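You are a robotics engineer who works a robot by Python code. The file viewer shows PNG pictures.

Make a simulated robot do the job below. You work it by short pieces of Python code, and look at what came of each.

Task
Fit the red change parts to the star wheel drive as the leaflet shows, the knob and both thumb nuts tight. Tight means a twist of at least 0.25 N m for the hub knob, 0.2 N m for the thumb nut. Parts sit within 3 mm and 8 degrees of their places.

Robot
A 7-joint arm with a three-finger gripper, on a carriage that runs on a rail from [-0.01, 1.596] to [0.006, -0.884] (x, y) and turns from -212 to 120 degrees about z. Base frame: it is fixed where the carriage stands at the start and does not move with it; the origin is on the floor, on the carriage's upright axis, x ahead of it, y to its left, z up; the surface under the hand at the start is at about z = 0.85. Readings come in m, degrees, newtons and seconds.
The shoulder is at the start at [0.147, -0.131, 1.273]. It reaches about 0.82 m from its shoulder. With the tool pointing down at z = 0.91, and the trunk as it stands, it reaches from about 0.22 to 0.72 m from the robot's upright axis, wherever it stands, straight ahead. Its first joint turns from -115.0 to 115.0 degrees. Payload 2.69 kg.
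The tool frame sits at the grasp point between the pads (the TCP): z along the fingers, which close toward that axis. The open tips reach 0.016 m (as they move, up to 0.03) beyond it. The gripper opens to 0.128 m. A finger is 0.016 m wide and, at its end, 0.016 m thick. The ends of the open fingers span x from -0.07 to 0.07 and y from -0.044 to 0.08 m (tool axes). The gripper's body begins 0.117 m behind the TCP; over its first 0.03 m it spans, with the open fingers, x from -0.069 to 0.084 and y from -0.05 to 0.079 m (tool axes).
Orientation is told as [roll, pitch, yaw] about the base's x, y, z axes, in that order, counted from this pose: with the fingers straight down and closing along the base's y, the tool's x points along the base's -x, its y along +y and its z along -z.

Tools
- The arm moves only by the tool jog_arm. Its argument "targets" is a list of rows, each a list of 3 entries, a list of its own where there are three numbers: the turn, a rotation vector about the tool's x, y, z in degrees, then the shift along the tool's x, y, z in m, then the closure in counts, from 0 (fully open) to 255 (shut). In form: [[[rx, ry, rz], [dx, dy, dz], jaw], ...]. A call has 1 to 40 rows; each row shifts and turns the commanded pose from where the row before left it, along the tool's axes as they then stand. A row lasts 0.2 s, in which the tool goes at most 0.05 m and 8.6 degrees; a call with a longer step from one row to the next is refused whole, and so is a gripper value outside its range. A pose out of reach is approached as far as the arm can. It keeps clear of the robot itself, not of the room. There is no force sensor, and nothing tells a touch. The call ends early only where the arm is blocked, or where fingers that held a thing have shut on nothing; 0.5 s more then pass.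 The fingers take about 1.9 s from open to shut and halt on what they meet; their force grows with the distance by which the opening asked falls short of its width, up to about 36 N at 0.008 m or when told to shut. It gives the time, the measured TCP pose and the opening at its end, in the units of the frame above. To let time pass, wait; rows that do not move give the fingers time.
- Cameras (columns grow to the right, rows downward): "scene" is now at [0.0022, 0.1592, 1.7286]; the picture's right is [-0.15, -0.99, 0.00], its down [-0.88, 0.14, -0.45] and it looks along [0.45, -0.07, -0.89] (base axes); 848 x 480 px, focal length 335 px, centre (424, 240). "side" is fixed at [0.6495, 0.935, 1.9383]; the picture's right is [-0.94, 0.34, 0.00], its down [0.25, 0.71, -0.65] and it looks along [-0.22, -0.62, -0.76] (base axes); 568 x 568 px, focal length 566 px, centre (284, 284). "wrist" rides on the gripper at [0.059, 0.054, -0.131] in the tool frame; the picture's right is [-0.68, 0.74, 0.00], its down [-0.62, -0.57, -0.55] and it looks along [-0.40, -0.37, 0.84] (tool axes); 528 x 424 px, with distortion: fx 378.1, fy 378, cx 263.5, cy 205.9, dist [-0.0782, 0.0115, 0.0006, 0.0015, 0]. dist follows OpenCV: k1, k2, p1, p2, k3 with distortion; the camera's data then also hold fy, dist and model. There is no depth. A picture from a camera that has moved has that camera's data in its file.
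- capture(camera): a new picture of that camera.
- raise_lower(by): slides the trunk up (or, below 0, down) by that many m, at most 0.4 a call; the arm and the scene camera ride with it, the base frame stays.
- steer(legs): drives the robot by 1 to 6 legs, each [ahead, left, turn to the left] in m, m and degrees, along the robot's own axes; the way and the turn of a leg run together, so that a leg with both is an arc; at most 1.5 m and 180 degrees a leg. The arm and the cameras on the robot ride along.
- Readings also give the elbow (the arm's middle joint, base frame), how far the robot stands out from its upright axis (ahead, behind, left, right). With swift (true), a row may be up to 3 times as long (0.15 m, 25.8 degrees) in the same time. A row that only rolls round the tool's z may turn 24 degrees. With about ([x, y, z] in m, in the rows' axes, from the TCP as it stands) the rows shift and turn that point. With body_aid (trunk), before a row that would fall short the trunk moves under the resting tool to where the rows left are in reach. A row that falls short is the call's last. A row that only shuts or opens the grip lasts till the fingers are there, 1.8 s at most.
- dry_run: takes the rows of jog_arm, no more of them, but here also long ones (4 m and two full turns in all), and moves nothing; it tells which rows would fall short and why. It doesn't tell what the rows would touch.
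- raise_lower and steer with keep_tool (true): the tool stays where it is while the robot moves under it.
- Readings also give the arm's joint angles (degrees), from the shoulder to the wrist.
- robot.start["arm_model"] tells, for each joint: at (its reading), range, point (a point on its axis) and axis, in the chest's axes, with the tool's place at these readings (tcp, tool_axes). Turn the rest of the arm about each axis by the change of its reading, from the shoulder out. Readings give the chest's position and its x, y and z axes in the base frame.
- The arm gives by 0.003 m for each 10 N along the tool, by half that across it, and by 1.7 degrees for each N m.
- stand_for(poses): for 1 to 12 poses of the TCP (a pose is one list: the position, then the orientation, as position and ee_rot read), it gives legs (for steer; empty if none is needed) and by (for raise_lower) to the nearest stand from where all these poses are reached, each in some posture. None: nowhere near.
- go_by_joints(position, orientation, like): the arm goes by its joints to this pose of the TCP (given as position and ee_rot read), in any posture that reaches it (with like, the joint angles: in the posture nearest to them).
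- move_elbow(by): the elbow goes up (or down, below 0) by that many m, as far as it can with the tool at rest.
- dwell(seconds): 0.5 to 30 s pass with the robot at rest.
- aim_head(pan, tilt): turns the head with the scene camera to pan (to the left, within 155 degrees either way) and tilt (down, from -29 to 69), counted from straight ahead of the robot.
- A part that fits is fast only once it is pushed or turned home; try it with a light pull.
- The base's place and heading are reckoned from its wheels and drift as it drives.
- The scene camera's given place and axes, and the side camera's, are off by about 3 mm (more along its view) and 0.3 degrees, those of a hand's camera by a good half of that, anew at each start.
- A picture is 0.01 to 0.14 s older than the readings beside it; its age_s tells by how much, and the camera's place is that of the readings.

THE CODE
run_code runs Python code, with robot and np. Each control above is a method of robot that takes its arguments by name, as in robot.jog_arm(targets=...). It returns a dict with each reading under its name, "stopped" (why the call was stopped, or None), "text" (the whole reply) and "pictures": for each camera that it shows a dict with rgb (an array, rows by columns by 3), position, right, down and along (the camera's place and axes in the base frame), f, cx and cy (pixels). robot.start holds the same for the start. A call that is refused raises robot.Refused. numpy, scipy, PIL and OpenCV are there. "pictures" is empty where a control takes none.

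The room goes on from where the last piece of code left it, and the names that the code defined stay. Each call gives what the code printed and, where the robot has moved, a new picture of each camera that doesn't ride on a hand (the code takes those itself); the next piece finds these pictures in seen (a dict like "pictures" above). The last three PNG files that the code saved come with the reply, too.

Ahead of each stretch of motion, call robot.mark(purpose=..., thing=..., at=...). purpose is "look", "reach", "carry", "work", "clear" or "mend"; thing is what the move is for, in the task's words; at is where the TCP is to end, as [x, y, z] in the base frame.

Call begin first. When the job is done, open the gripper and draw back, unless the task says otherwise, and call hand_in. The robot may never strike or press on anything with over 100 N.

Request:
begin()

```text
The code runs in /workdir/runs/start0.
clock: 0.0
position: [0.27, -0.3402, 1.2543]
ee_rot: [0.0, 0.1, 0.1]
gripper_width: 0.128
joint angles: [56.4, 3.1, -4.5, 115.1, -23.6, 82.2, -83.2]
elbow: [0.1534, -0.1442, 1.5809]
trunk travel left (down, up): [-0.91, 0.08]
robot x, y, heading: [0.0009, 0.0005, 0.4]
stands out: [0.35, 0.219, 1.806, 1.095]
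chest position: [0.0007, 0.0003, 1.2932]
chest axes: [[1.0, 0.0, 0.0], [0.0, 1.0, 0.0], [0.0, 0.0, 1.0]]
head pan, tilt: [-8.7, 63.2]
at 0 s; pictures: scene, side
```

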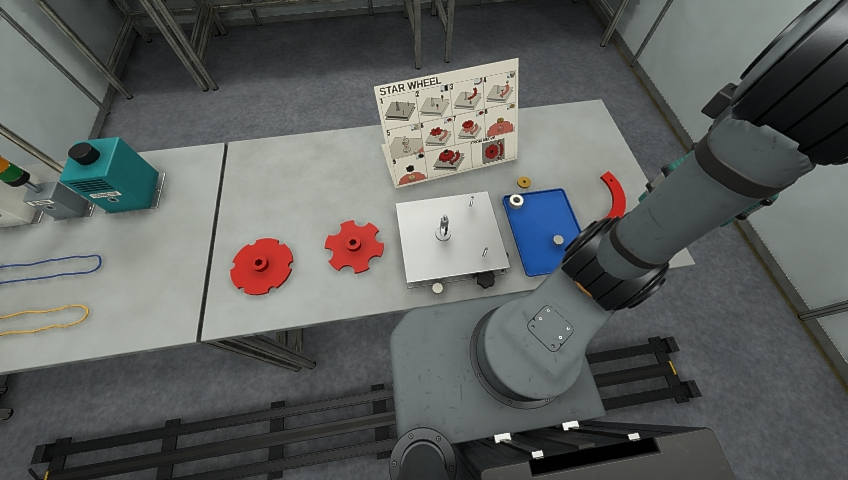

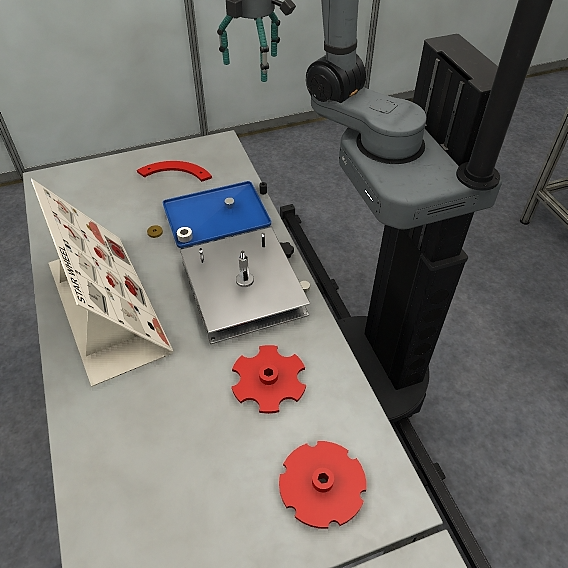

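```python
from PIL import Image
import cv2, json
s=robot.start
print({k:v for k,v in s.items() if k not in('pictures','text')})
print(s['text'])
for c,p in s['pictures'].items():
    print(c,{k:v for k,v in p.items() if k!='rgb'})
def crop(p,box,scale,name):
    im=Image.fromarray(p['rgb'] if isinstance(p,dict) else p).crop(box)
    im=im.resize((int(im.width*scale),int(im.height*scale)),Image.LANCZOS); im.save(name)
S0=s['pictures']['scene'];D0=s['pictures']['side']
crop(S0,(360,45,540,200),7,'a.png')
crop(S0,(380,160,660,310),5,'b.png')
w=robot.capture(camera='wrist');W0=w['pictures']['wrist']
print({k:v for k,v in W0.items() if k!='rgb'})
crop(W0,(0,0,528,424),2,'c.png')
```

```text
{'stopped': None, 'clock': 0.0, 'position': [0.27, -0.3402, 1.2543], 'ee_rot': [0.0, 0.1, 0.1], 'gripper_width': 0.128, 'joint angles': [56.4, 3.1, -4.5, 115.1, -23.6, 82.2, -83.2], 'elbow': [0.1534, -0.1442, 1.5809], 'trunk travel left (down, up)': [-0.91, 0.08], 'robot x, y, heading': [0.0009, 0.0005, 0.4], 'stands out': [0.35, 0.219, 1.806, 1.095], 'chest position': [0.0007, 0.0003, 1.2932], 'chest axes': [[1.0, 0.0, 0.0], [0.0, 1.0, 0.0], [0.0, 0.0, 1.0]], 'head pan, tilt': [-8.7, 63.2], 'arm_model': {'at': [56.44, 3.15, -4.49, 115.06, -23.59, 82.25, -83.18], 'range': [[-112.0, 112.0], [-135.0, 135.0], [-18.0, 155.0], [2.0, 147.0], [-164.0, 164.0], [-164.0, 164.0], [-172.0, 172.0]], 'point': [[0.06, 0.0, -0.1], [0.1468, -0.1308, -0.02], [0.1468, -0.1308, 0.0], [0.1531, -0.1416, 0.2891], [0.1947, -0.2125, 0.2957], [0.2698, -0.3405, 0.2401], [0.2699, -0.3405, 0.1701]], 'axis': [[0.0, 0.0, -1.0], [0.0, 0.0, -1.0], [0.8624, 0.5062, 0.0], [0.8624, 0.5062, 0.0], [0.474, -0.8075, -0.3513], [0.8598, 0.1028, -0.5001], [0.0001, -0.0001, -1.0]], 'slides': [False, False, False, False, False, False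, False], 'tcp': [0.2699, -0.3405, -0.0399], 'tool_axes': [[-1.0, 0.0, 0.0], [0.0, 1.0, -0.0001], [0.0001, -0.0001, -1.0]]}}
clock: 0.0
position: [0.27, -0.3402, 1.2543]
ee_rot: [0.0, 0.1, 0.1]
gripper_width: 0.128
joint angles: [56.4, 3.1, -4.5, 115.1, -23.6, 82.2, -83.2]
elbow: [0.1534, -0.1442, 1.5809]
trunk travel left (down, up): [-0.91, 0.08]
robot x, y, heading: [0.0009, 0.0005, 0.4]
stands out: [0.35, 0.219, 1.806, 1.095]
chest position: [0.0007, 0.0003, 1.2932]
chest axes: [[1.0, 0.0, 0.0], [0.0, 1.0, 0.0], [0.0, 0.0, 1.0]]
head pan, tilt: [-8.7, 63.2]
scene {'position': array([0.0022, 0.1592, 1.7286]), 'right': array([-0.1519, -0.9884,  0.    ]), 'down': array([-0.8825,  0.1356, -0.4504]), 'along': array([ 0.4451, -0.0684, -0.8928]), 'f': 334.9, 'cx': 424.0, 'cy': 240.0, 'age_s': 0.116}
wrist {'position': array([ 0.2104, -0.2865,  1.3853]), 'right': array([6.771e-01, 7.360e-01, 1.000e-04]), 'down': array([ 0.6153, -0.5662,  0.5485]), 'along': array([ 0.4037, -0.3713, -0.8361]), 'f': 378.1, 'cx': 263.5, 'cy': 205.9, 'fy': 378.0, 'dist': array([-0.0782,  0.0115,  0.0006,  0.0015,  0.    ]), 'model': 'radial', 'age_s': 0.086}
side {'position': array([0.6495, 0.935 , 1.9383]), 'right': array([-0.9419,  0.3359,  0.    ]), 'down': array([ 0.2541,  0.7124, -0.6542]), 'along': array([-0.2197, -0.6162, -0.7563]), 'f': 566.1, 'cx': 284.0, 'cy': 284.0, 'age_s': 0.102}
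{'position': array([ 0.2104, -0.2865,  1.3853]), 'right': array([6.771e-01, 7.360e-01, 1.000e-04]), 'down': array([ 0.6153, -0.5662,  0.5485]), 'along': array([ 0.4037, -0.3713, -0.8361]), 'f': 378.1, 'cx': 263.5, 'cy': 205.9, 'fy': 378.0, 'dist': array([-0.0782,  0.0115,  0.0006,  0.0015,  0.    ]), 'model': 'radial', 'age_s': 0.086}
at 0 s; pictures: a.png, b.png, c.png
```

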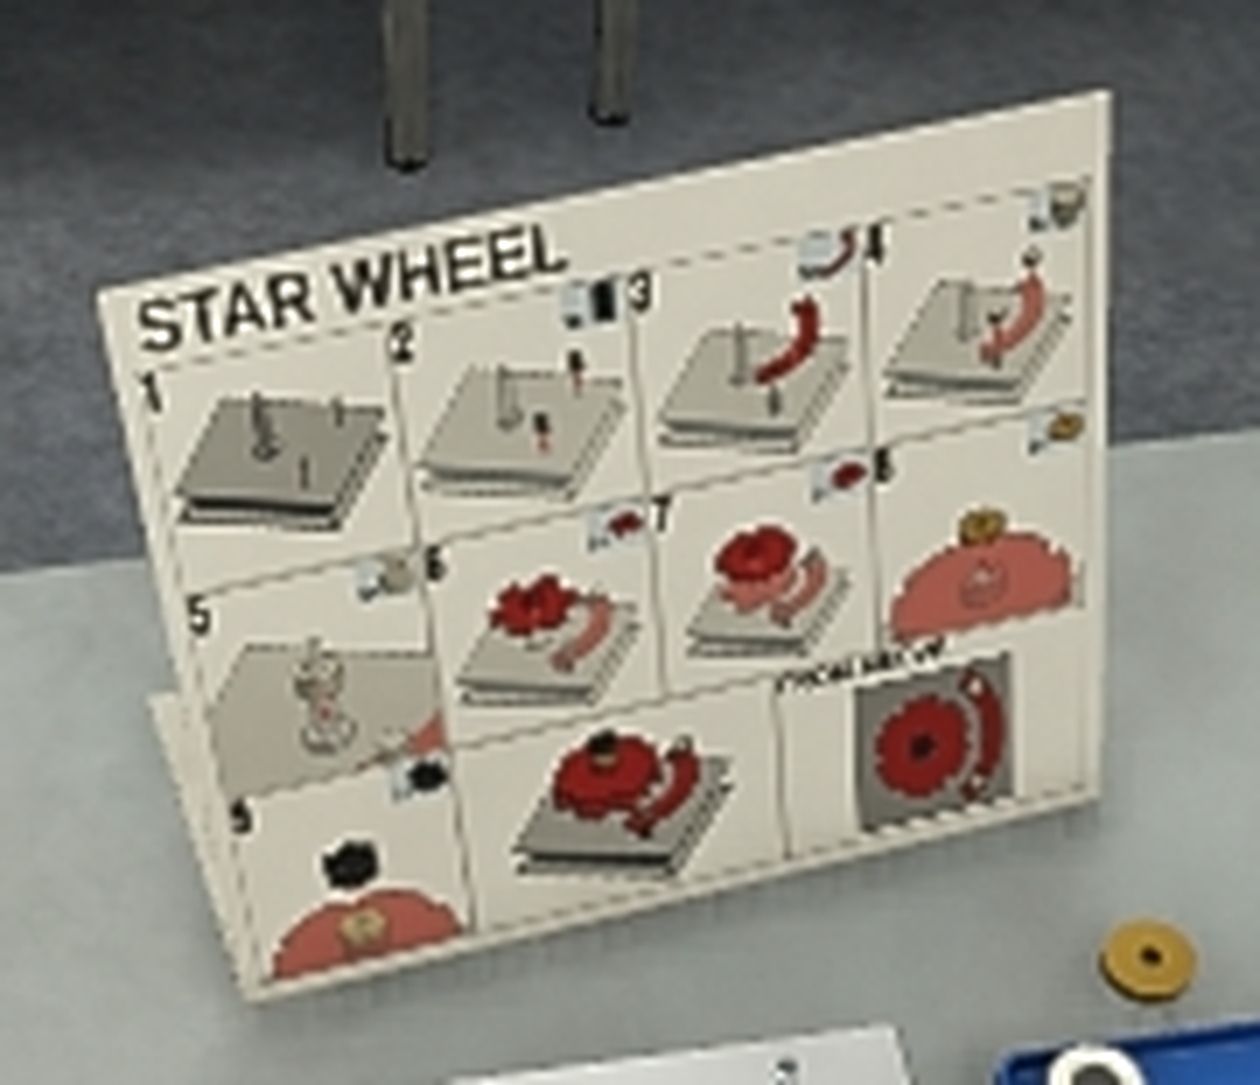

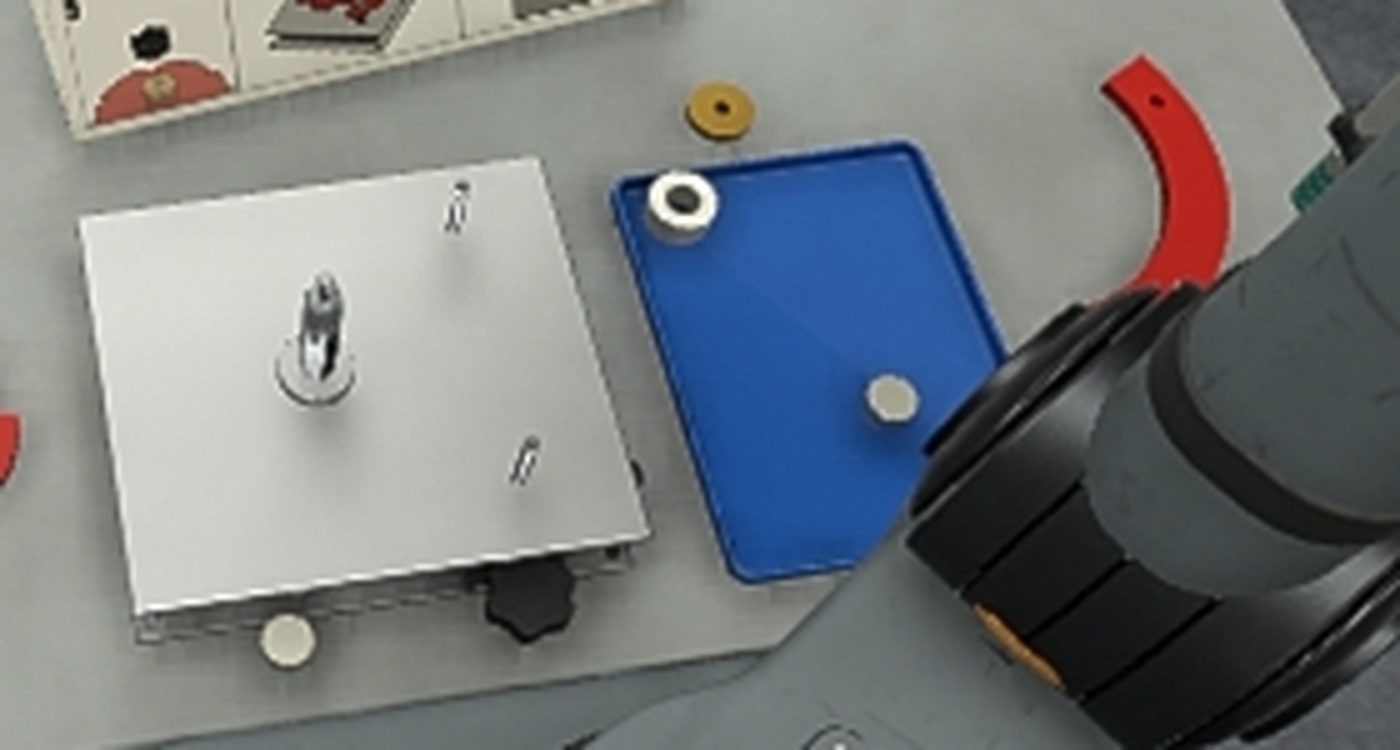

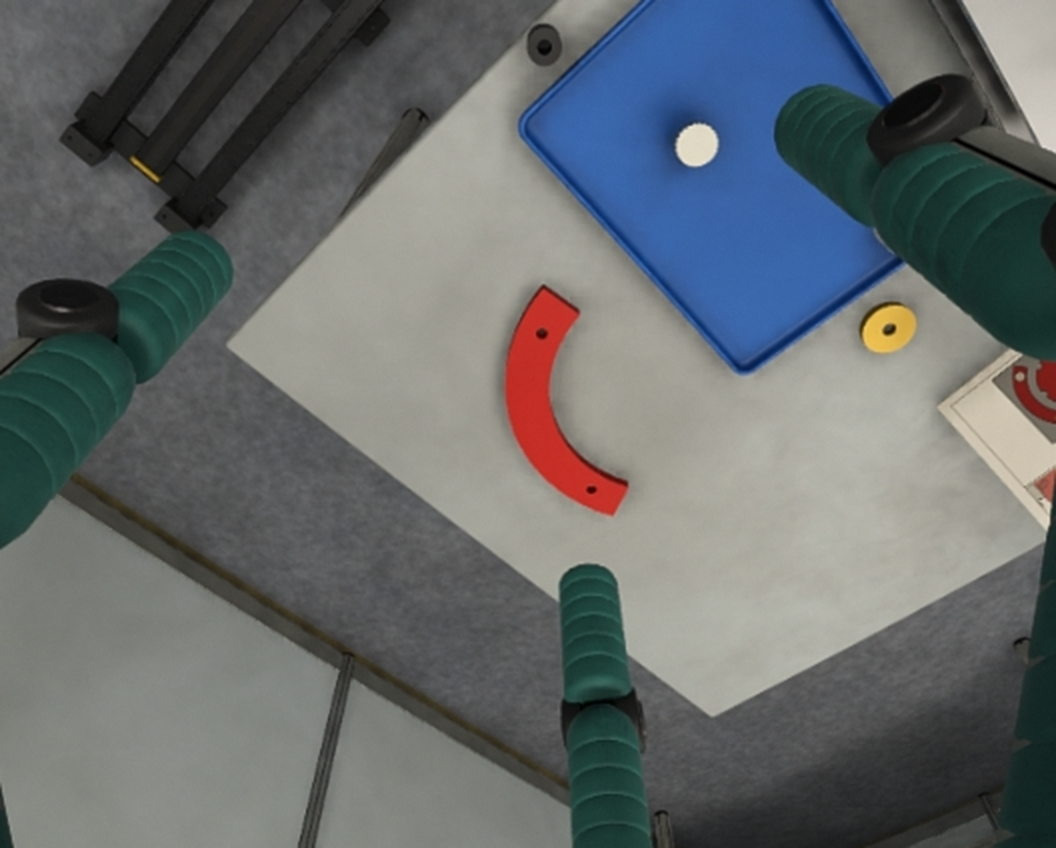

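```python
crop(D0,(130,150,340,360),6,'a.png')
crop(D0,(215,330,385,540),6,'b.png')
crop(S0,(215,205,400,305),7,'c.png')
```

```text
at 0 s; pictures: a.png, b.png, c.png
```

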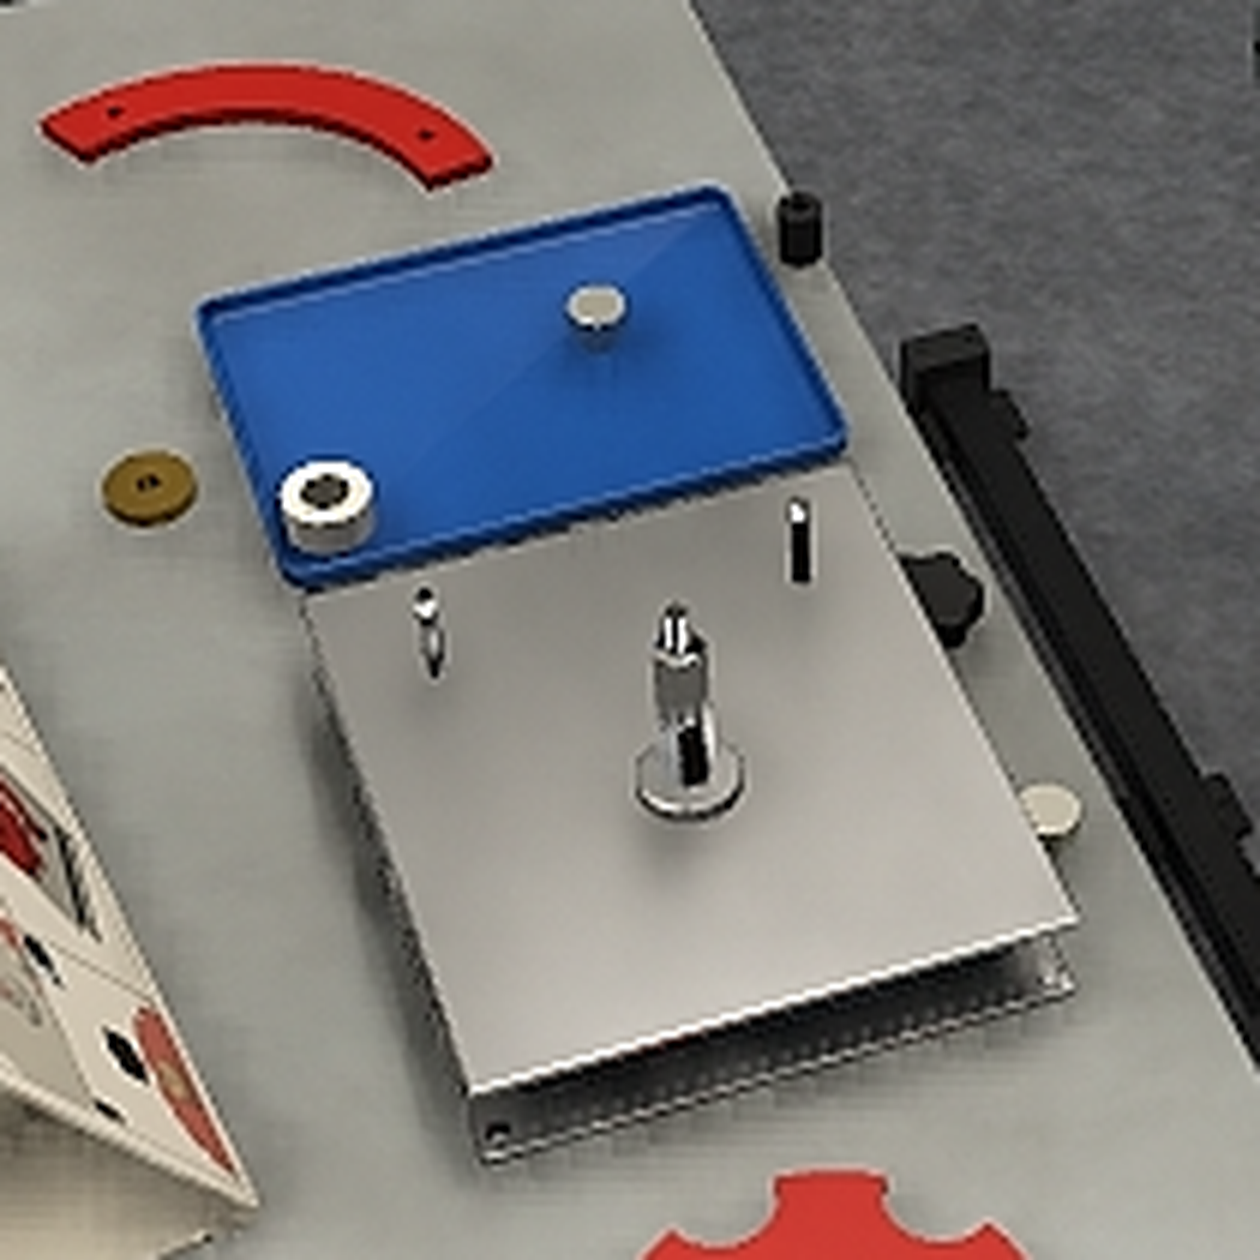

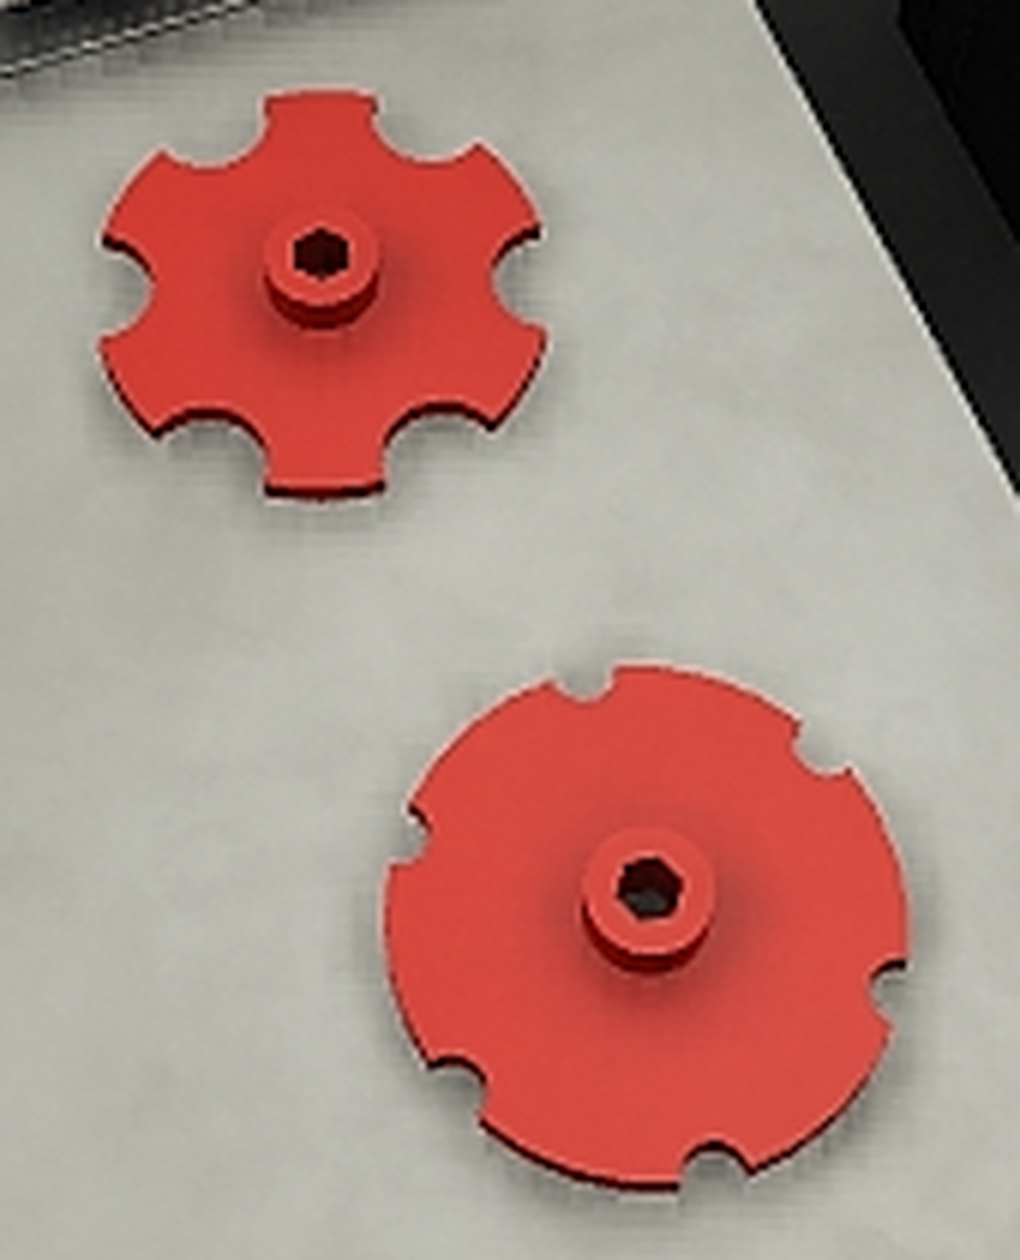

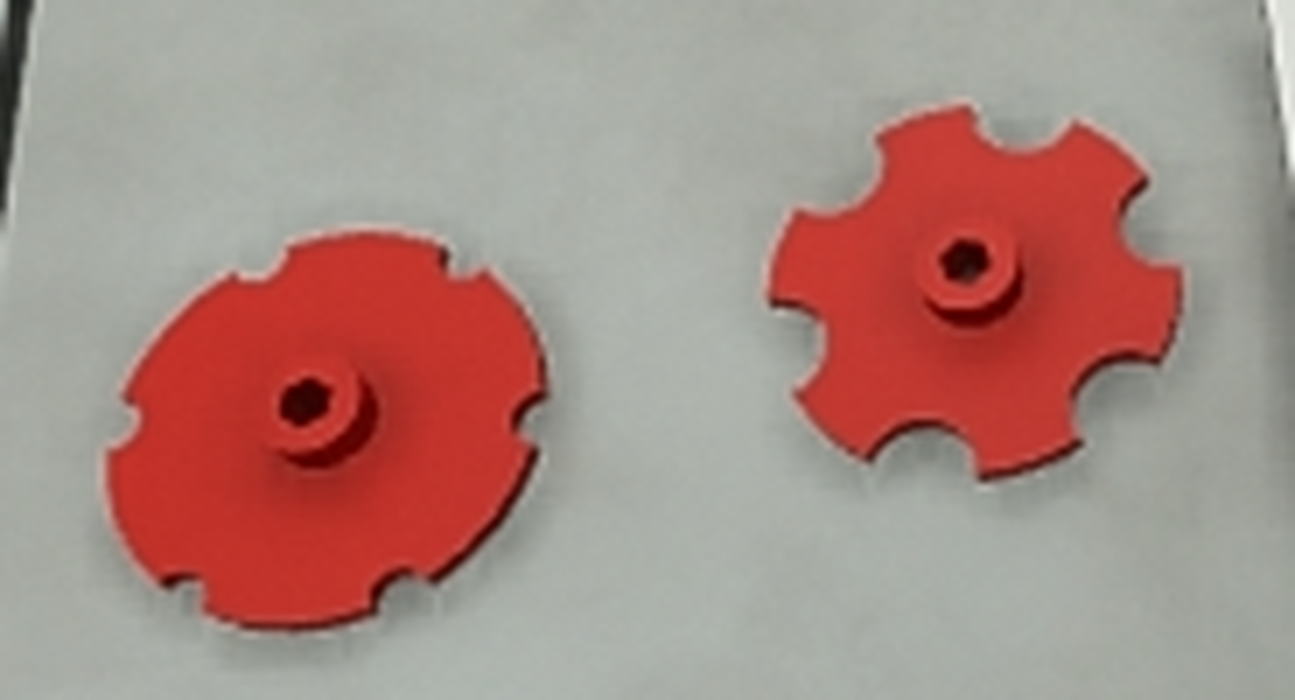

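```python
from scipy.spatial.transform import Rotation as Rot
from scipy.optimize import least_squares
np.set_printoptions(precision=4,suppress=True,linewidth=160)
def Kd(p):
    K=np.array([[p['f'],0,p['cx']],[0,p.get('fy',p['f']),p['cy']],[0,0,1.]])
    return K,np.array(p.get('dist',np.zeros(5)),float)
def camR(p):
    M=np.array([p['right'],p['down'],p['along']],float).T
    u,_,vt=np.linalg.svd(M);return u@vt
def ray(p,uv):
    K,d=Kd(p)
    n=cv2.undistortPointsIter(np.array([[uv]],float),K,d,None,None,(3,50,1e-10))[0,0]
    v=camR(p)@np.array([n[0],n[1],1.]);return np.array(p['position'],float),v/np.linalg.norm(v)
def onz(p,uv,z):
    o,v=ray(p,uv);return o+v*(z-o[2])/v[2]
def proj(p,X):
    X=np.atleast_2d(np.array(X,float));K,d=Kd(p)
    Xc=(X-np.array(p['position']))@camR(p)
    uv,_=cv2.projectPoints(Xc,np.zeros(3),np.zeros(3),K,d);return uv[:,0]
def tri(obs):
    A=np.zeros((3,3));b=np.zeros(3)
    for p,uv in obs:
        o,v=ray(p,uv);M=np.eye(3)-np.outer(v,v);A+=M;b+=M@o
    X=np.linalg.solve(A,b)
    return X,[np.round(proj(p,X)[0]-uv,1) for p,uv in obs]
def sc(x,y): return (380+x/5-.5,160+y/5-.5)
def sd(x,y): return (130+x/6-.5,150+y/6-.5)
def wr(x,y): return (x/2-.5,y/2-.5)
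T={'washer':[(S0,sc(722,107)),(D0,sd(148,483)),(W0,wr(890,329))],
'nut tray':[(S0,sc(892,398)),(D0,sd(597,304)),(W0,wr(697,145))],
'collar':[(S0,sc(683,200)),(D0,sd(326,490))],
'guide hole far':[(S0,sc(1157,101)),(D0,sd(114,111)),(W0,wr(591,489))],
'guide hole near':[(D0,sd(426,134)),(W0,wr(542,333))],
'spacer1 top':[(D0,sd(800,205)),(W0,wr(544,47))],
'nut2':[(S0,sc(288,640)),(D0,sd(1049,808))],
'knob':[(S0,sc(530,598)),(D0,sd(936,590))],
'stud far top':[(S0,sc(462,187)),(D0,sd(425,597))],
'stud far bot':[(S0,sc(453,228)),(D0,sd(435,672))],
'stud near top':[(S0,sc(532,443)),(D0,sd(798,505))],
'stud near bot':[(S0,sc(519,478)),(D0,sd(801,577))],
'shaft top':[(S0,sc(324,279)),(D0,sd(674,610))],
'shaft base':[(S0,sc(316,368)),(D0,sd(690,772))],
'c far left':[(S0,sc(79,219)),(D0,sd(470,1092))],
'c far right':[(S0,sc(538,157)),(D0,sd(301,601))],
'c near right':[(S0,sc(650,535)),(D0,sd(845,463))],
'c near left':[(S0,sc(138,612)),(D0,sd(1079,918))],
'wheel1 top':[(S0,(215+964/7-.5,205+261/7-.5)),(D0,(215+321/6-.5,330+253/6-.5))],
'wheel2 top':[(S0,(215+305/7-.5,205+402/7-.5)),(D0,(215+649/6-.5,330+887/6-.5))],
'leaflet TR':[(S0,(360+1108/7-.5,45+92/7-.5)),(D0,(31,177))],
'leaflet TL':[(S0,(360+98/7-.5,45+293/7-.5)),(D0,(72,303))],
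'leaflet BL':[(S0,(360+250/7-.5,45+1000/7-.5)),(D0,sd(258,1205))],
'table corner':[(S0,(694,264)),(D0,(233,130)),(W0,wr(228,345))],
}
P0={}
for k,o in T.items():
    X,r=tri(o);P0[k]=X;print(k,X,r)
```

```text
washer [ 0.6044 -0.2577  0.8507] [array([-0.5, -0.6]), array([ 0.5, -0. ]), array([-1.2,  0.1])]
nut tray [ 0.3784 -0.2887  0.8672] [array([-0.4, -0.8]), array([0.7, 0.2]), array([-1.1,  0.5])]
collar [ 0.53   -0.2102  0.8635] [array([ 0.3, -0.5]), array([0.4, 0.4])]
guide hole far [ 0.5677 -0.5395  0.8487] [array([-0.3, -0.6]), array([0.3, 0.1]), array([-0.9, -0.3])]
guide hole near [ 0.4213 -0.4652  0.8501] [array([0.2, 0.1]), array([0.1, 0.5])]
spacer1 top [ 0.2653 -0.3227  0.8708] [array([0.6, 0.1]), array([0.5, 1.4])]
nut2 [0.288  0.0783 0.8629] [array([ 0.4, -0.6]), array([0.7, 0.4])]
knob [ 0.2905 -0.0558  0.8651] [array([ 0.3, -0.5]), array([0.5, 0.3])]
stud far top [ 0.5139 -0.0579  0.9352] [array([ 0.3, -0.5]), array([0.5, 0.4])]
stud far bot [ 0.5149 -0.0584  0.8903] [array([ 0.2, -0.3]), array([0.4, 0.3])]
stud near top [ 0.3515 -0.0599  0.9334] [array([ 0.3, -0.4]), array([0.4, 0.3])]
stud near bot [ 0.3512 -0.06    0.8898] [array([ 0.3, -0.5]), array([0.5, 0.4])]
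shaft top [0.4324 0.0395 0.9935] [array([ 0.4, -0.7]), array([0.7, 0.5])]
shaft base [0.4312 0.0391 0.8983] [array([ 0.3, -0.5]), array([0.6, 0.4])]
c far left [0.5557 0.1594 0.8899] [array([ 0.4, -0.6]), array([0.7, 0.5])]
c far right [ 0.5586 -0.121   0.8876] [array([ 0.2, -0.4]), array([0.4, 0.3])]
c near right [ 0.3091 -0.1236  0.8869] [array([ 0.5, -0.7]), array([0.7, 0.5])]
c near left [0.3064 0.1567 0.889 ] [array([ 0.3, -0.5]), array([0.6, 0.3])]
wheel1 top [0.4568 0.2959 0.8717] [array([ 0.4, -0.6]), array([0.9, 0.5])]
wheel2 top [0.4332 0.5564 0.8735] [array([ 0.6, -0.8]), array([1.3, 0.5])]
leaflet TR [ 0.8495 -0.2434  1.109 ] [array([ 0.3, -0.6]), array([0.5, 0.6])]
leaflet TL [0.7979 0.1734 1.1075] [array([ 0.7, -1.5]), array([1.7, 1.6])]
leaflet BL [0.6427 0.1531 0.8486] [array([ 0.3, -0.4]), array([0.6, 0.4])]
table corner [ 0.257  -0.6756  0.8274] [array([ 0.1, -0.7]), array([0.5, 0.5]), array([-0.7,  0.2])]
at 0 s; pictures: none, as the robot has not moved
```

```python
def gam(a,g=0.5): return (255*(a/255.)**g).astype(np.uint8)
crop(gam(S0['rgb'],0.6),(420,235,530,305),12,'a.png')
crop(D0,(200,0,320,100),10,'b.png')
src=np.float32([(360+98/7,45+293/7),(360+1108/7,45+92/7),(360+1100/7,45+800/7),(360+250/7,45+1000/7)])-.5
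H=cv2.getPerspectiveTransform(src,np.float32([(0,0),(1400,0),(1400,1000),(0,1000)]))
Image.fromarray(cv2.warpPerspective(S0['rgb'],H,(1400,1000),flags=cv2.INTER_LANCZOS4)).save('c.png')
print([m for m in dir(robot) if not m.startswith('_')])
```

```text
['Refused', 'start']
at 0 s; pictures: a.png, b.png, c.png
```

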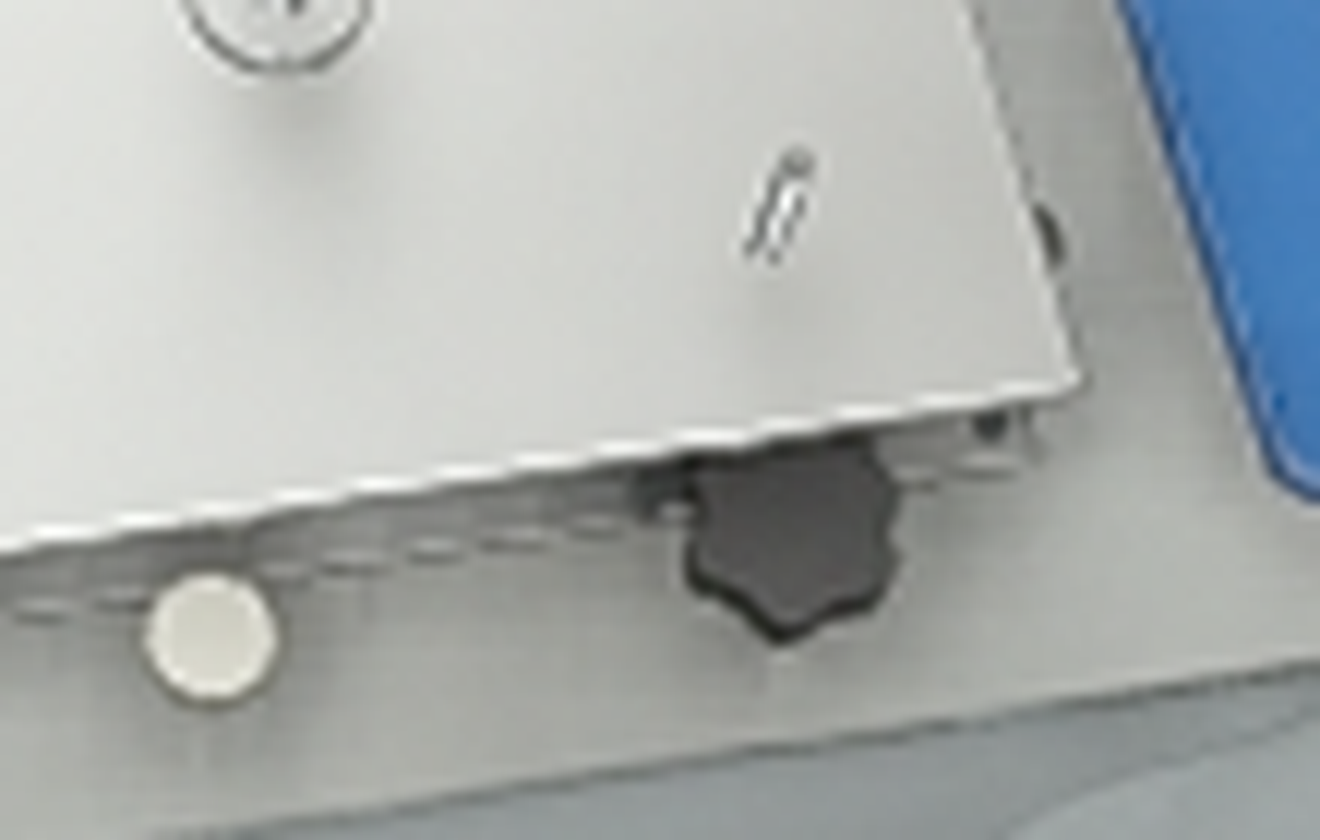

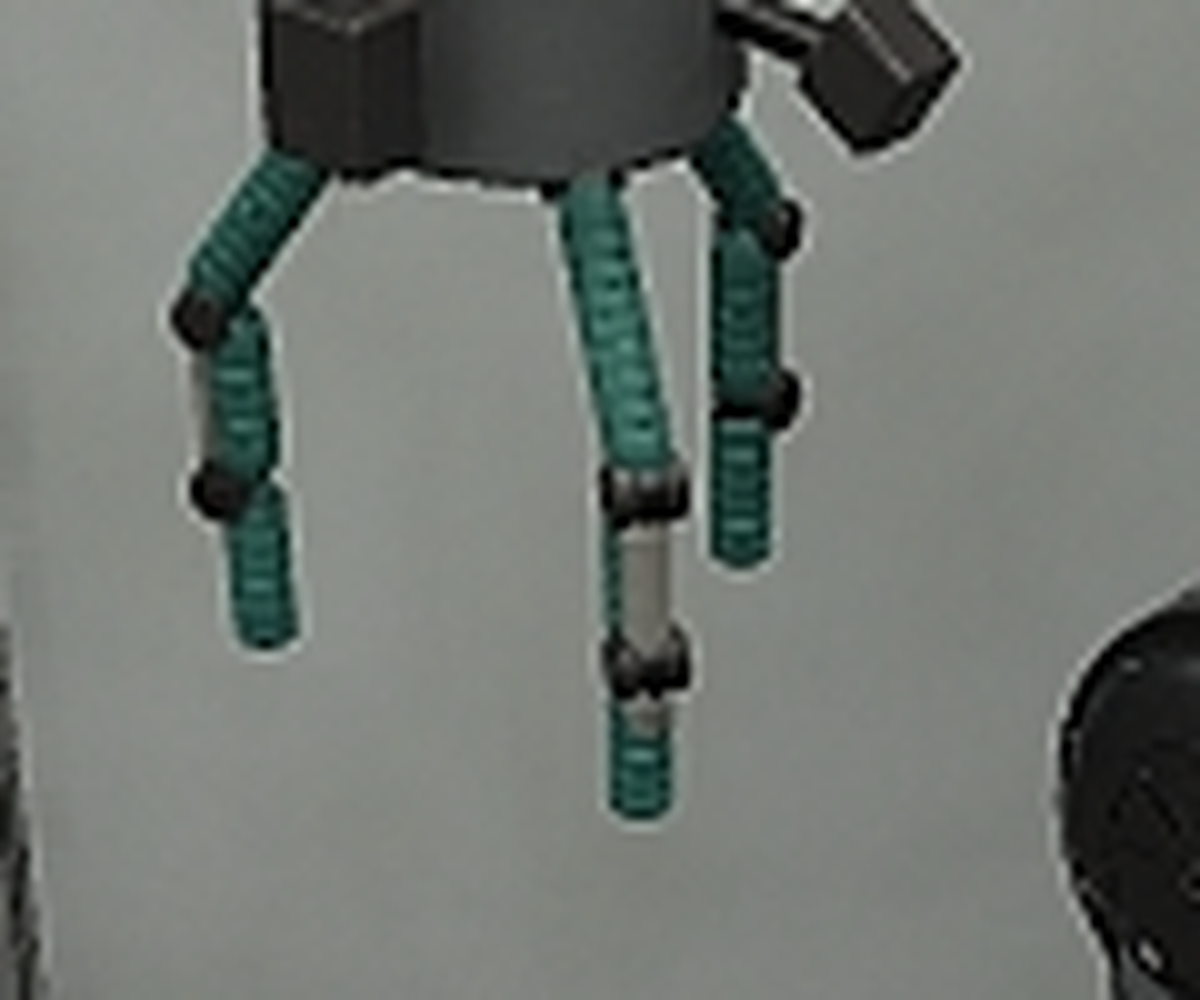

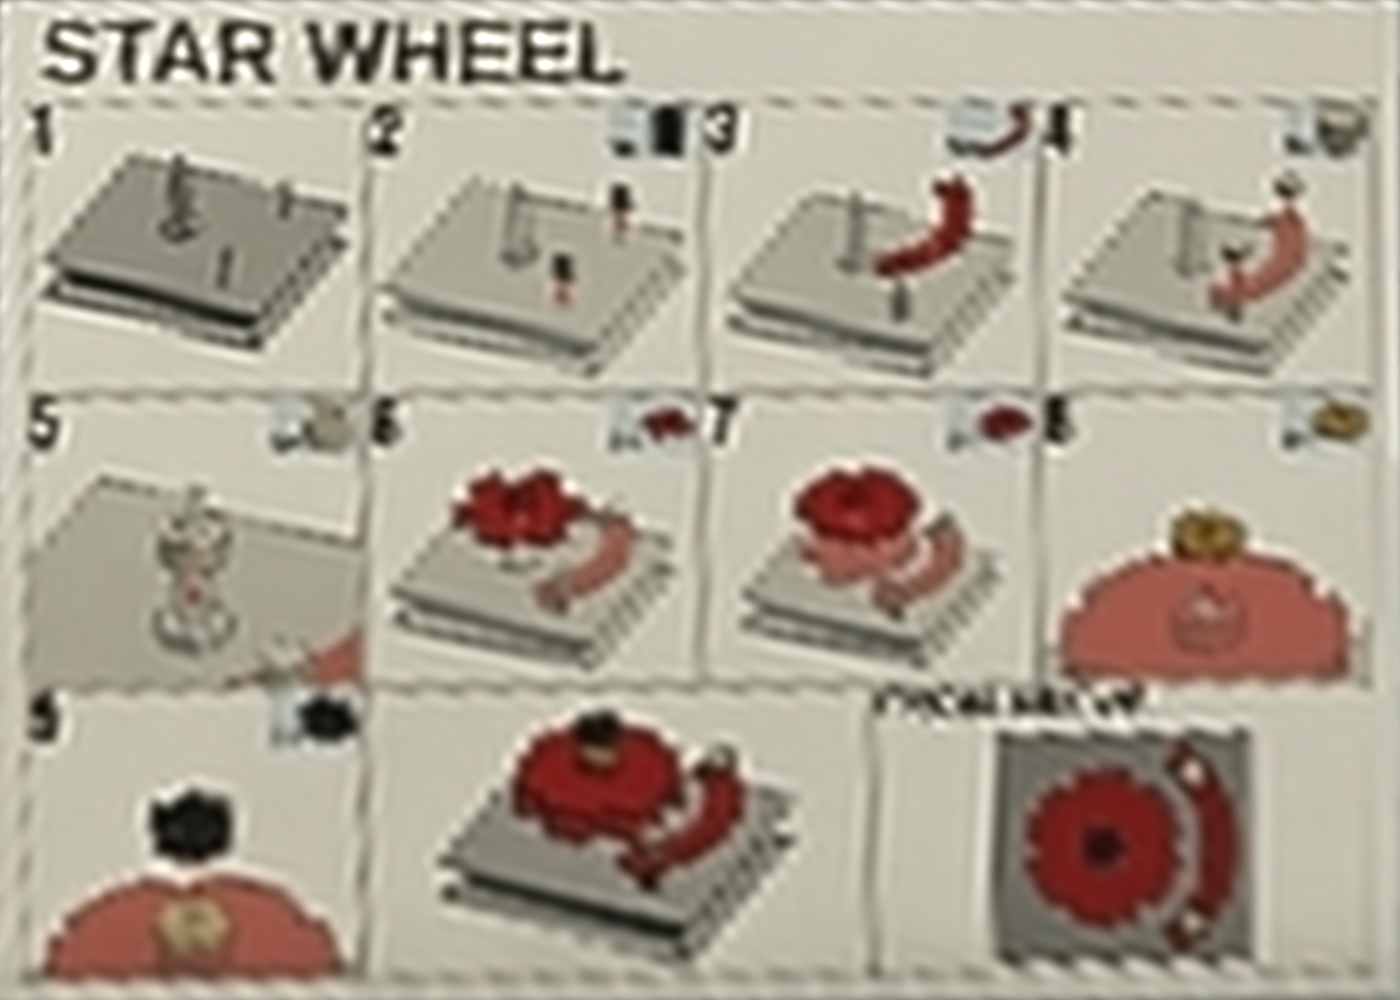

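```python
R0=np.diag([-1.,1,-1])
def Rrpy(r): return Rot.from_euler('xyz',r,degrees=True).as_matrix()@R0
def Ryaw(y): return Rrpy([0,0,y])
def rpy(R): return Rot.from_matrix(R@R0).as_euler('xyz',degrees=True)
keys={'sp1':[0.265,-0.323,0.88,0,0,-30],'sp2':[0.35,-0.14,0.88,0,0,60],'guide':[0.48,-0.535,0.87,0,0,0],'nut2':[0.288,0.078,0.88,0,0,-30],'knob':[0.28,-0.056,0.88,0,0,-30],
'w1':[0.457,0.296,0.885,0,0,0],'w2':[0.433,0.556,0.885,0,0,30],'washer':[0.604,-0.258,0.87,0,0,0],'shaft':[0.432,0.04,1.06,0,0,0]}
r=robot.stand_for(poses=list(keys.values()));print(r['text'])
p0=np.array(s['position'])
for k,v in keys.items():
    d=R0.T@(np.array(v[:3])-p0); rv=Rot.from_matrix(R0.T@Rrpy(v[3:])).as_rotvec(degrees=True)
    r=robot.dry_run(targets=[[[0,0,0],d.tolist(),0],[rv.tolist(),[0,0,0],0]]);print(k,r['text'])
print({k:v for k,v in r.items() if k!='text'})
```

```text
legs: None
by: None
sp1 every row is in reach
sp2 every row is in reach
guide would fall short: row 1, 2 (row 1: the arm can't take that pose from this posture; short by 0.022 m and 0.0 degrees; the last pose is in reach with the trunk moved by -0.1 m; with body_aid the robot looks for a place from which the rows are in reach)
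nut2 every row is in reach
knob every row is in reach
w1 every row is in reach
w2 would fall short: row 2 (row 2: the arm can't take that pose from this posture; short by 0.002 m and 19.0 degrees; the last pose is in reach with the trunk moved by -0.05 m; with body_aid the robot looks for a place from which the rows are in reach)
washer every row is in reach
shaft every row is in reach
{'stopped': None, 'every row is in reach': '', 'pictures': {}}
at 0 s; pictures: scene, side
```

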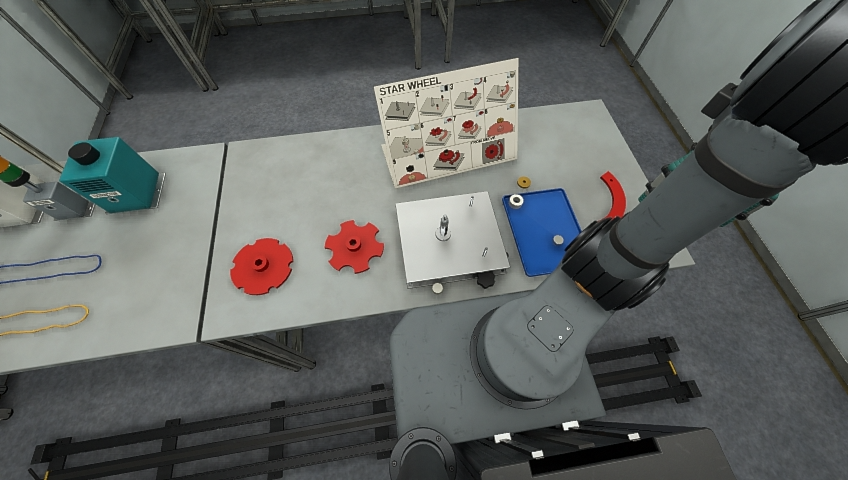

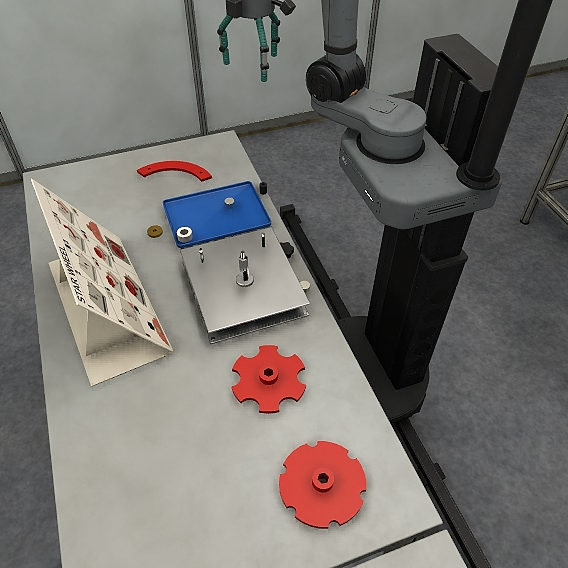

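```python
import pickle,time
from scipy.spatial.transform import Slerp
# nominal camera mount from the start data
Rt0=np.array(s['arm_model']['tool_axes']).T
u,_,vt=np.linalg.svd(Rt0);Rt0=u@vt
RM=Rt0.T@camR(W0); 
PICS={'W0':W0,'S0':S0,'D0':D0}; W0['rd']=dict(position=w['position'],ee_rot=w['ee_rot']) if 'position' in w else None
LOG=[]
def cnt(wd): return int(round(np.clip(255*(1-wd/0.128),0,255)))
class C: p=np.array(s['position']); R=Ryaw(0); jaw=0
def show(r):
    print('t',r['clock'],'stop',r['stopped'],'pos',r['position'],'rot',r['ee_rot'],'w',r['gripper_width'],'J',r['joint angles'],'chest',r['chest position'][2])
    print('   cmd',C.p,rpy(C.R).round(2),C.jaw)
    LOG.append(({k:v for k,v in r.items() if k!='pictures'},C.p.copy(),C.R.copy(),C.jaw))
def snap(name,cam='wrist'):
    r=robot.capture(camera=cam);p=r['pictures'][cam];p['rd']={k:v for k,v in r.items() if k not in('pictures','text')}
    p['cmd']=(C.p.copy(),C.R.copy(),C.jaw);PICS[name]=p;return p
def rows_from(poses):
    rows=[];p,R=C.p.copy(),C.R.copy()
    for q,Q,j in poses:
        rows.append([Rot.from_matrix(R.T@Q).as_rotvec(degrees=True).round(5).tolist(),(R.T@(q-p)).round(7).tolist(),int(round(j))]);p,R=q,Q
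    return rows
def plan(wps,v=0.04,wv=8.0,blend=0.04,ease=2.0):
    """wps: list of (pos, rpy or yaw, jaw); rounded corners, eased ends"""
    y0=rpy(C.R)
    def o(a): return np.array([0,0,a],float) if np.isscalar(a) else np.array(a,float)
    y1=o(wps[0][1]); y0[2]=getattr(C,'yaw',y0[2])
    Q=[np.r_[C.p,y0,C.jaw]]+[np.r_[np.array(p,float),o(a),j] for p,a,j in wps]
    pts=[Q[0]]
    for i in range(1,len(Q)-1):
        a,b,c=Q[i-1],Q[i],Q[i+1];l1=np.linalg.norm((b-a)[:3]);l2=np.linalg.norm((c-b)[:3])
        bl=blend if np.isscalar(blend) else blend[i-1]
        f1=min(.5,bl/max(l1,1e-6));f2=min(.5,bl/max(l2,1e-6))
        A=b+(a-b)*f1;B=b+(c-b)*f2
        for t in np.linspace(0,1,25): pts.append((1-t)**2*A+2*t*(1-t)*b+t*t*B)
    pts.append(Q[-1]);pts=np.array(pts);d=np.diff(pts,axis=0)
    ds=np.maximum.reduce([np.linalg.norm(d[:,:3],axis=1)/v,np.linalg.norm(d[:,3:6],axis=1)/wv,np.abs(d[:,6])/27])+1e-9
    S=np.r_[0,np.cumsum(ds)];L=S[-1];e=min(ease,L);n=max(1,int(np.ceil(L+e-1e-6)));e=min(n-L,n/2) if n>L else 1e-6
    t=np.arange(1,n+1.);vm=L/(n-e)
    sv=np.where(t<e,vm*t*t/(2*e),np.where(t>n-e,L-vm*(n-t)**2/(2*e),vm*(t-e/2)))
    X=np.array([np.interp(sv,S,pts[:,k]) for k in range(7)]).T;X[-1]=Q[-1]
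    return [(x[:3],Rrpy(x[3:6]),x[6]) for x in X],Q[-1][5]
def send(poses,yaw=None,check=True,**kw):
    for i in range(0,len(poses),40):
        ch=poses[i:i+40];rows=rows_from(ch)
        if check:
            t=robot.dry_run(targets=rows)['text']
            if 'every row is in reach' not in t: print('DRY:',t);raise RuntimeError('out of reach')
        r=robot.jog_arm(targets=rows,**kw)
        C.p,C.R,C.jaw=np.array(ch[-1][0]),ch[-1][1],int(round(ch[-1][2]))
        if yaw is not None:C.yaw=yaw
        show(r)
        if r['stopped']: print(r['text']);raise RuntimeError('stopped')
    return r
def go(wps,**kw):
    ps,y=plan(wps,**kw);return send(ps,y)
def dry(wps,**kw):
    ps,y=plan(wps,**kw);st=int(np.ceil(len(ps)/40));ps=ps[::-1][::st][::-1];print(len(ps),robot.dry_run(targets=rows_from(ps))['text'])
C.yaw=0
robot.mark(purpose='reach',thing='first spacer',at=[0.265,-0.323,0.885])
r=robot.raise_lower(by=-0.11);C.p=C.p+[0,0,-0.11];show(r)
W1=snap('W1');S1=snap('S1','scene');print(W1['rd'],W1['position'],camR(W1)@RM.T)
dry([([0.265,-0.323,0.95],-30,cnt(0.044))])
dry([([0.48,-0.535,0.87],0,0)]);dry([([0.48,-0.535,0.87],-30,0)]);dry([([0.48,-0.535,0.87],30,0)])
crop(S1,(350,15,560,190),6,'a.png')
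```

```text
t 1.9 stop None pos [0.2689, -0.3412, 1.144] rot [0.0, 0.1, 0.1] w 0.128 J [56.4, 3.2, -4.5, 115.1, -23.6, 82.2, -83.2] chest 1.1819
   cmd [ 0.27   -0.3402  1.1443] [0. 0. 0.] 0
{'stopped': None, 'taken': ''} [ 0.211  -0.2868  1.2759] [[-1.     -0.0005 -0.0005]
 [-0.0005  1.     -0.0017]
 [ 0.0005 -0.0017 -1.    ]]
9 every row is in reach
12 every row is in reach
12 every row is in reach
12 every row is in reach
at 2 s; pictures: scene, side, a.png
```

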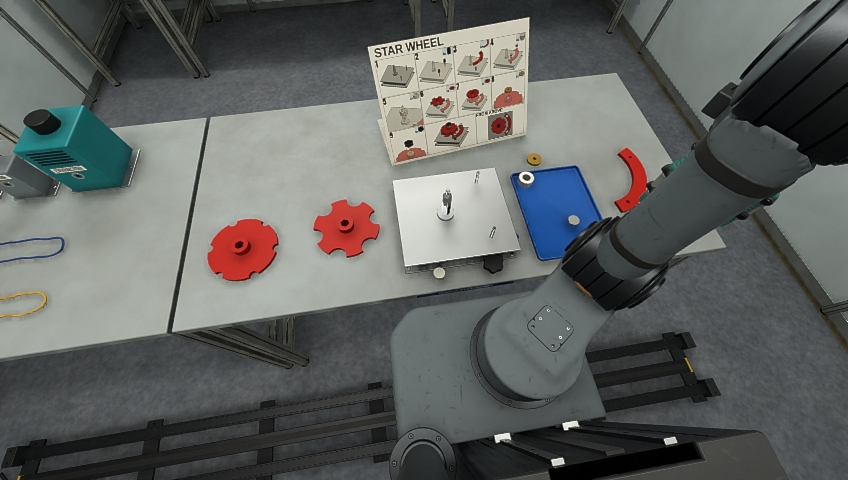

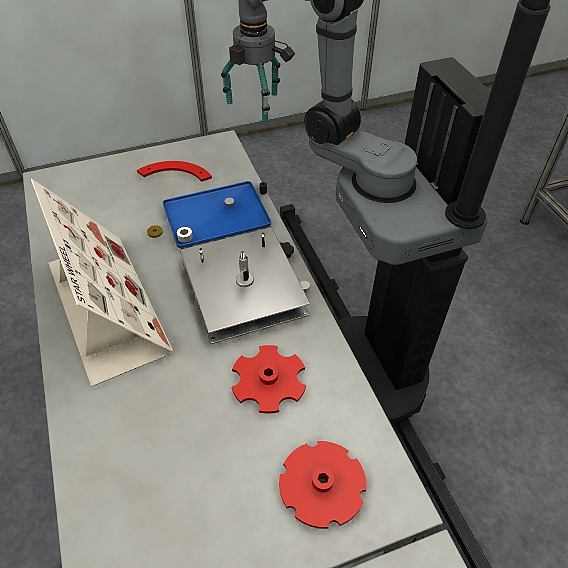

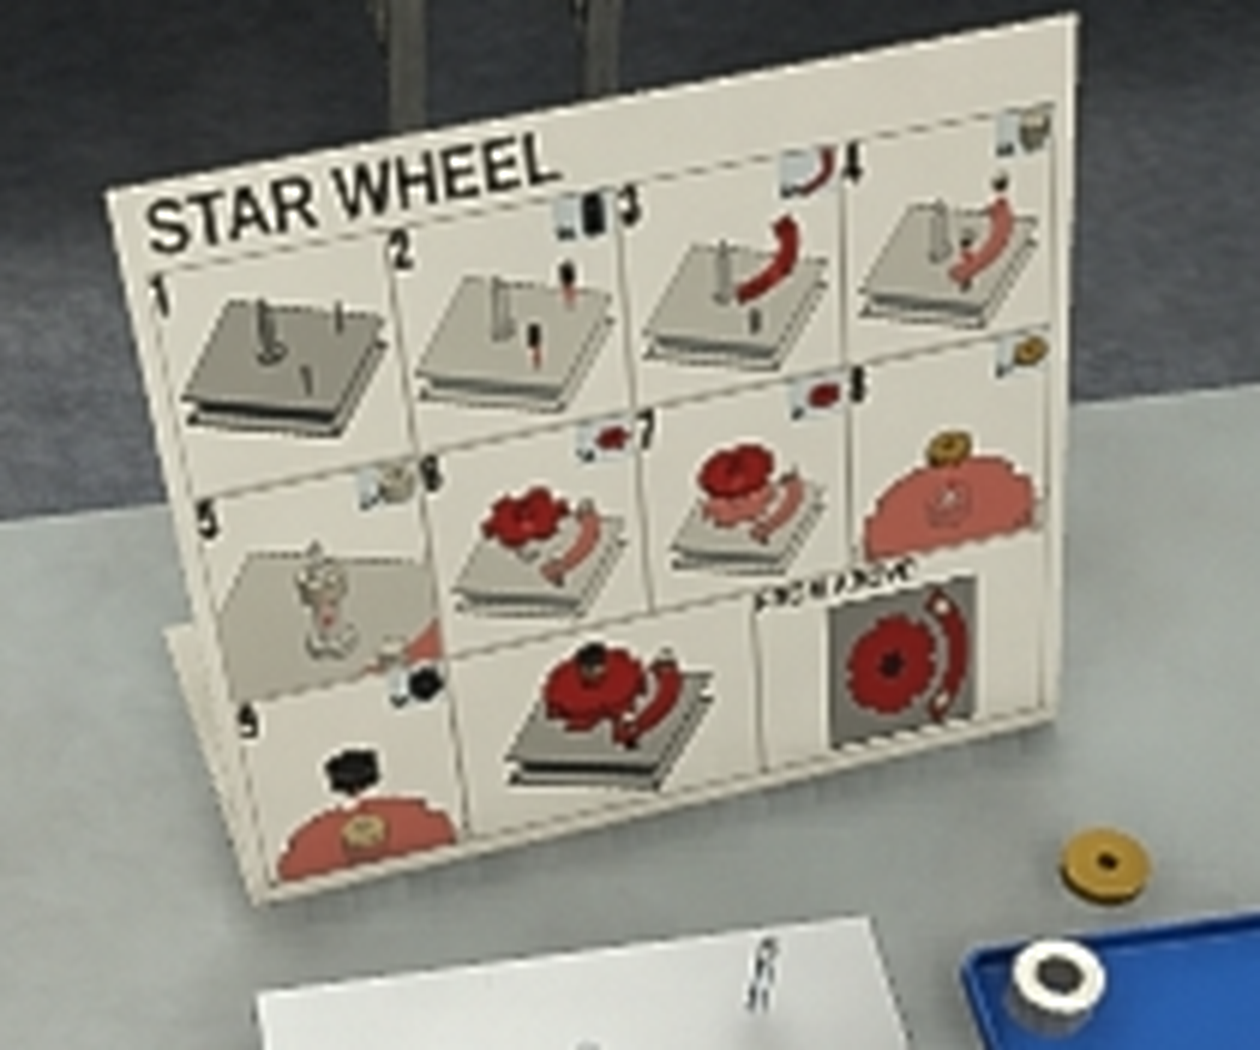

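```python
def snap(name,cam='wrist'):
    r=robot.capture(camera=cam);p=r['pictures'][cam];p['rd']=LOG[-1][0]
    p['cmd']=(C.p.copy(),C.R.copy(),C.jaw);PICS[name]=p;return p
W1['rd']=LOG[-1][0];W0['rd']={k:v for k,v in s.items() if k!='pictures'};W0['cmd']=(np.array(s['position']),Ryaw(0),0)
D1=seen['side']
r=go([([0.265,-0.323,0.935],-30,cnt(0.044))])
W2=snap('W2');D2=snap('D2','side')
print(W2['position'],camR(W2)@RM.T)
crop(W1,(0,0,528,424),2,'a.png');crop(W2,(0,0,528,424),2,'b.png');crop(D2,(210,90,320,210),9,'c.png')
```

```text
t 4.1 stop None pos [0.2657, -0.3243, 0.9339] rot [0.1, 0.1, -30.0] w 0.044 J [47.1, 17.6, 23.2, 143.8, -3.9, 15.1, -38.4] chest 1.1819
   cmd [ 0.265 -0.323  0.935] [  0.   0. -30.] 167
[ 0.2413 -0.2491  1.0661] [[-0.8668  0.4986 -0.0013]
 [ 0.4986  0.8668  0.002 ]
 [ 0.0021  0.0011 -1.    ]]
at 4 s; pictures: scene, side, a.png, b.png, c.png
```

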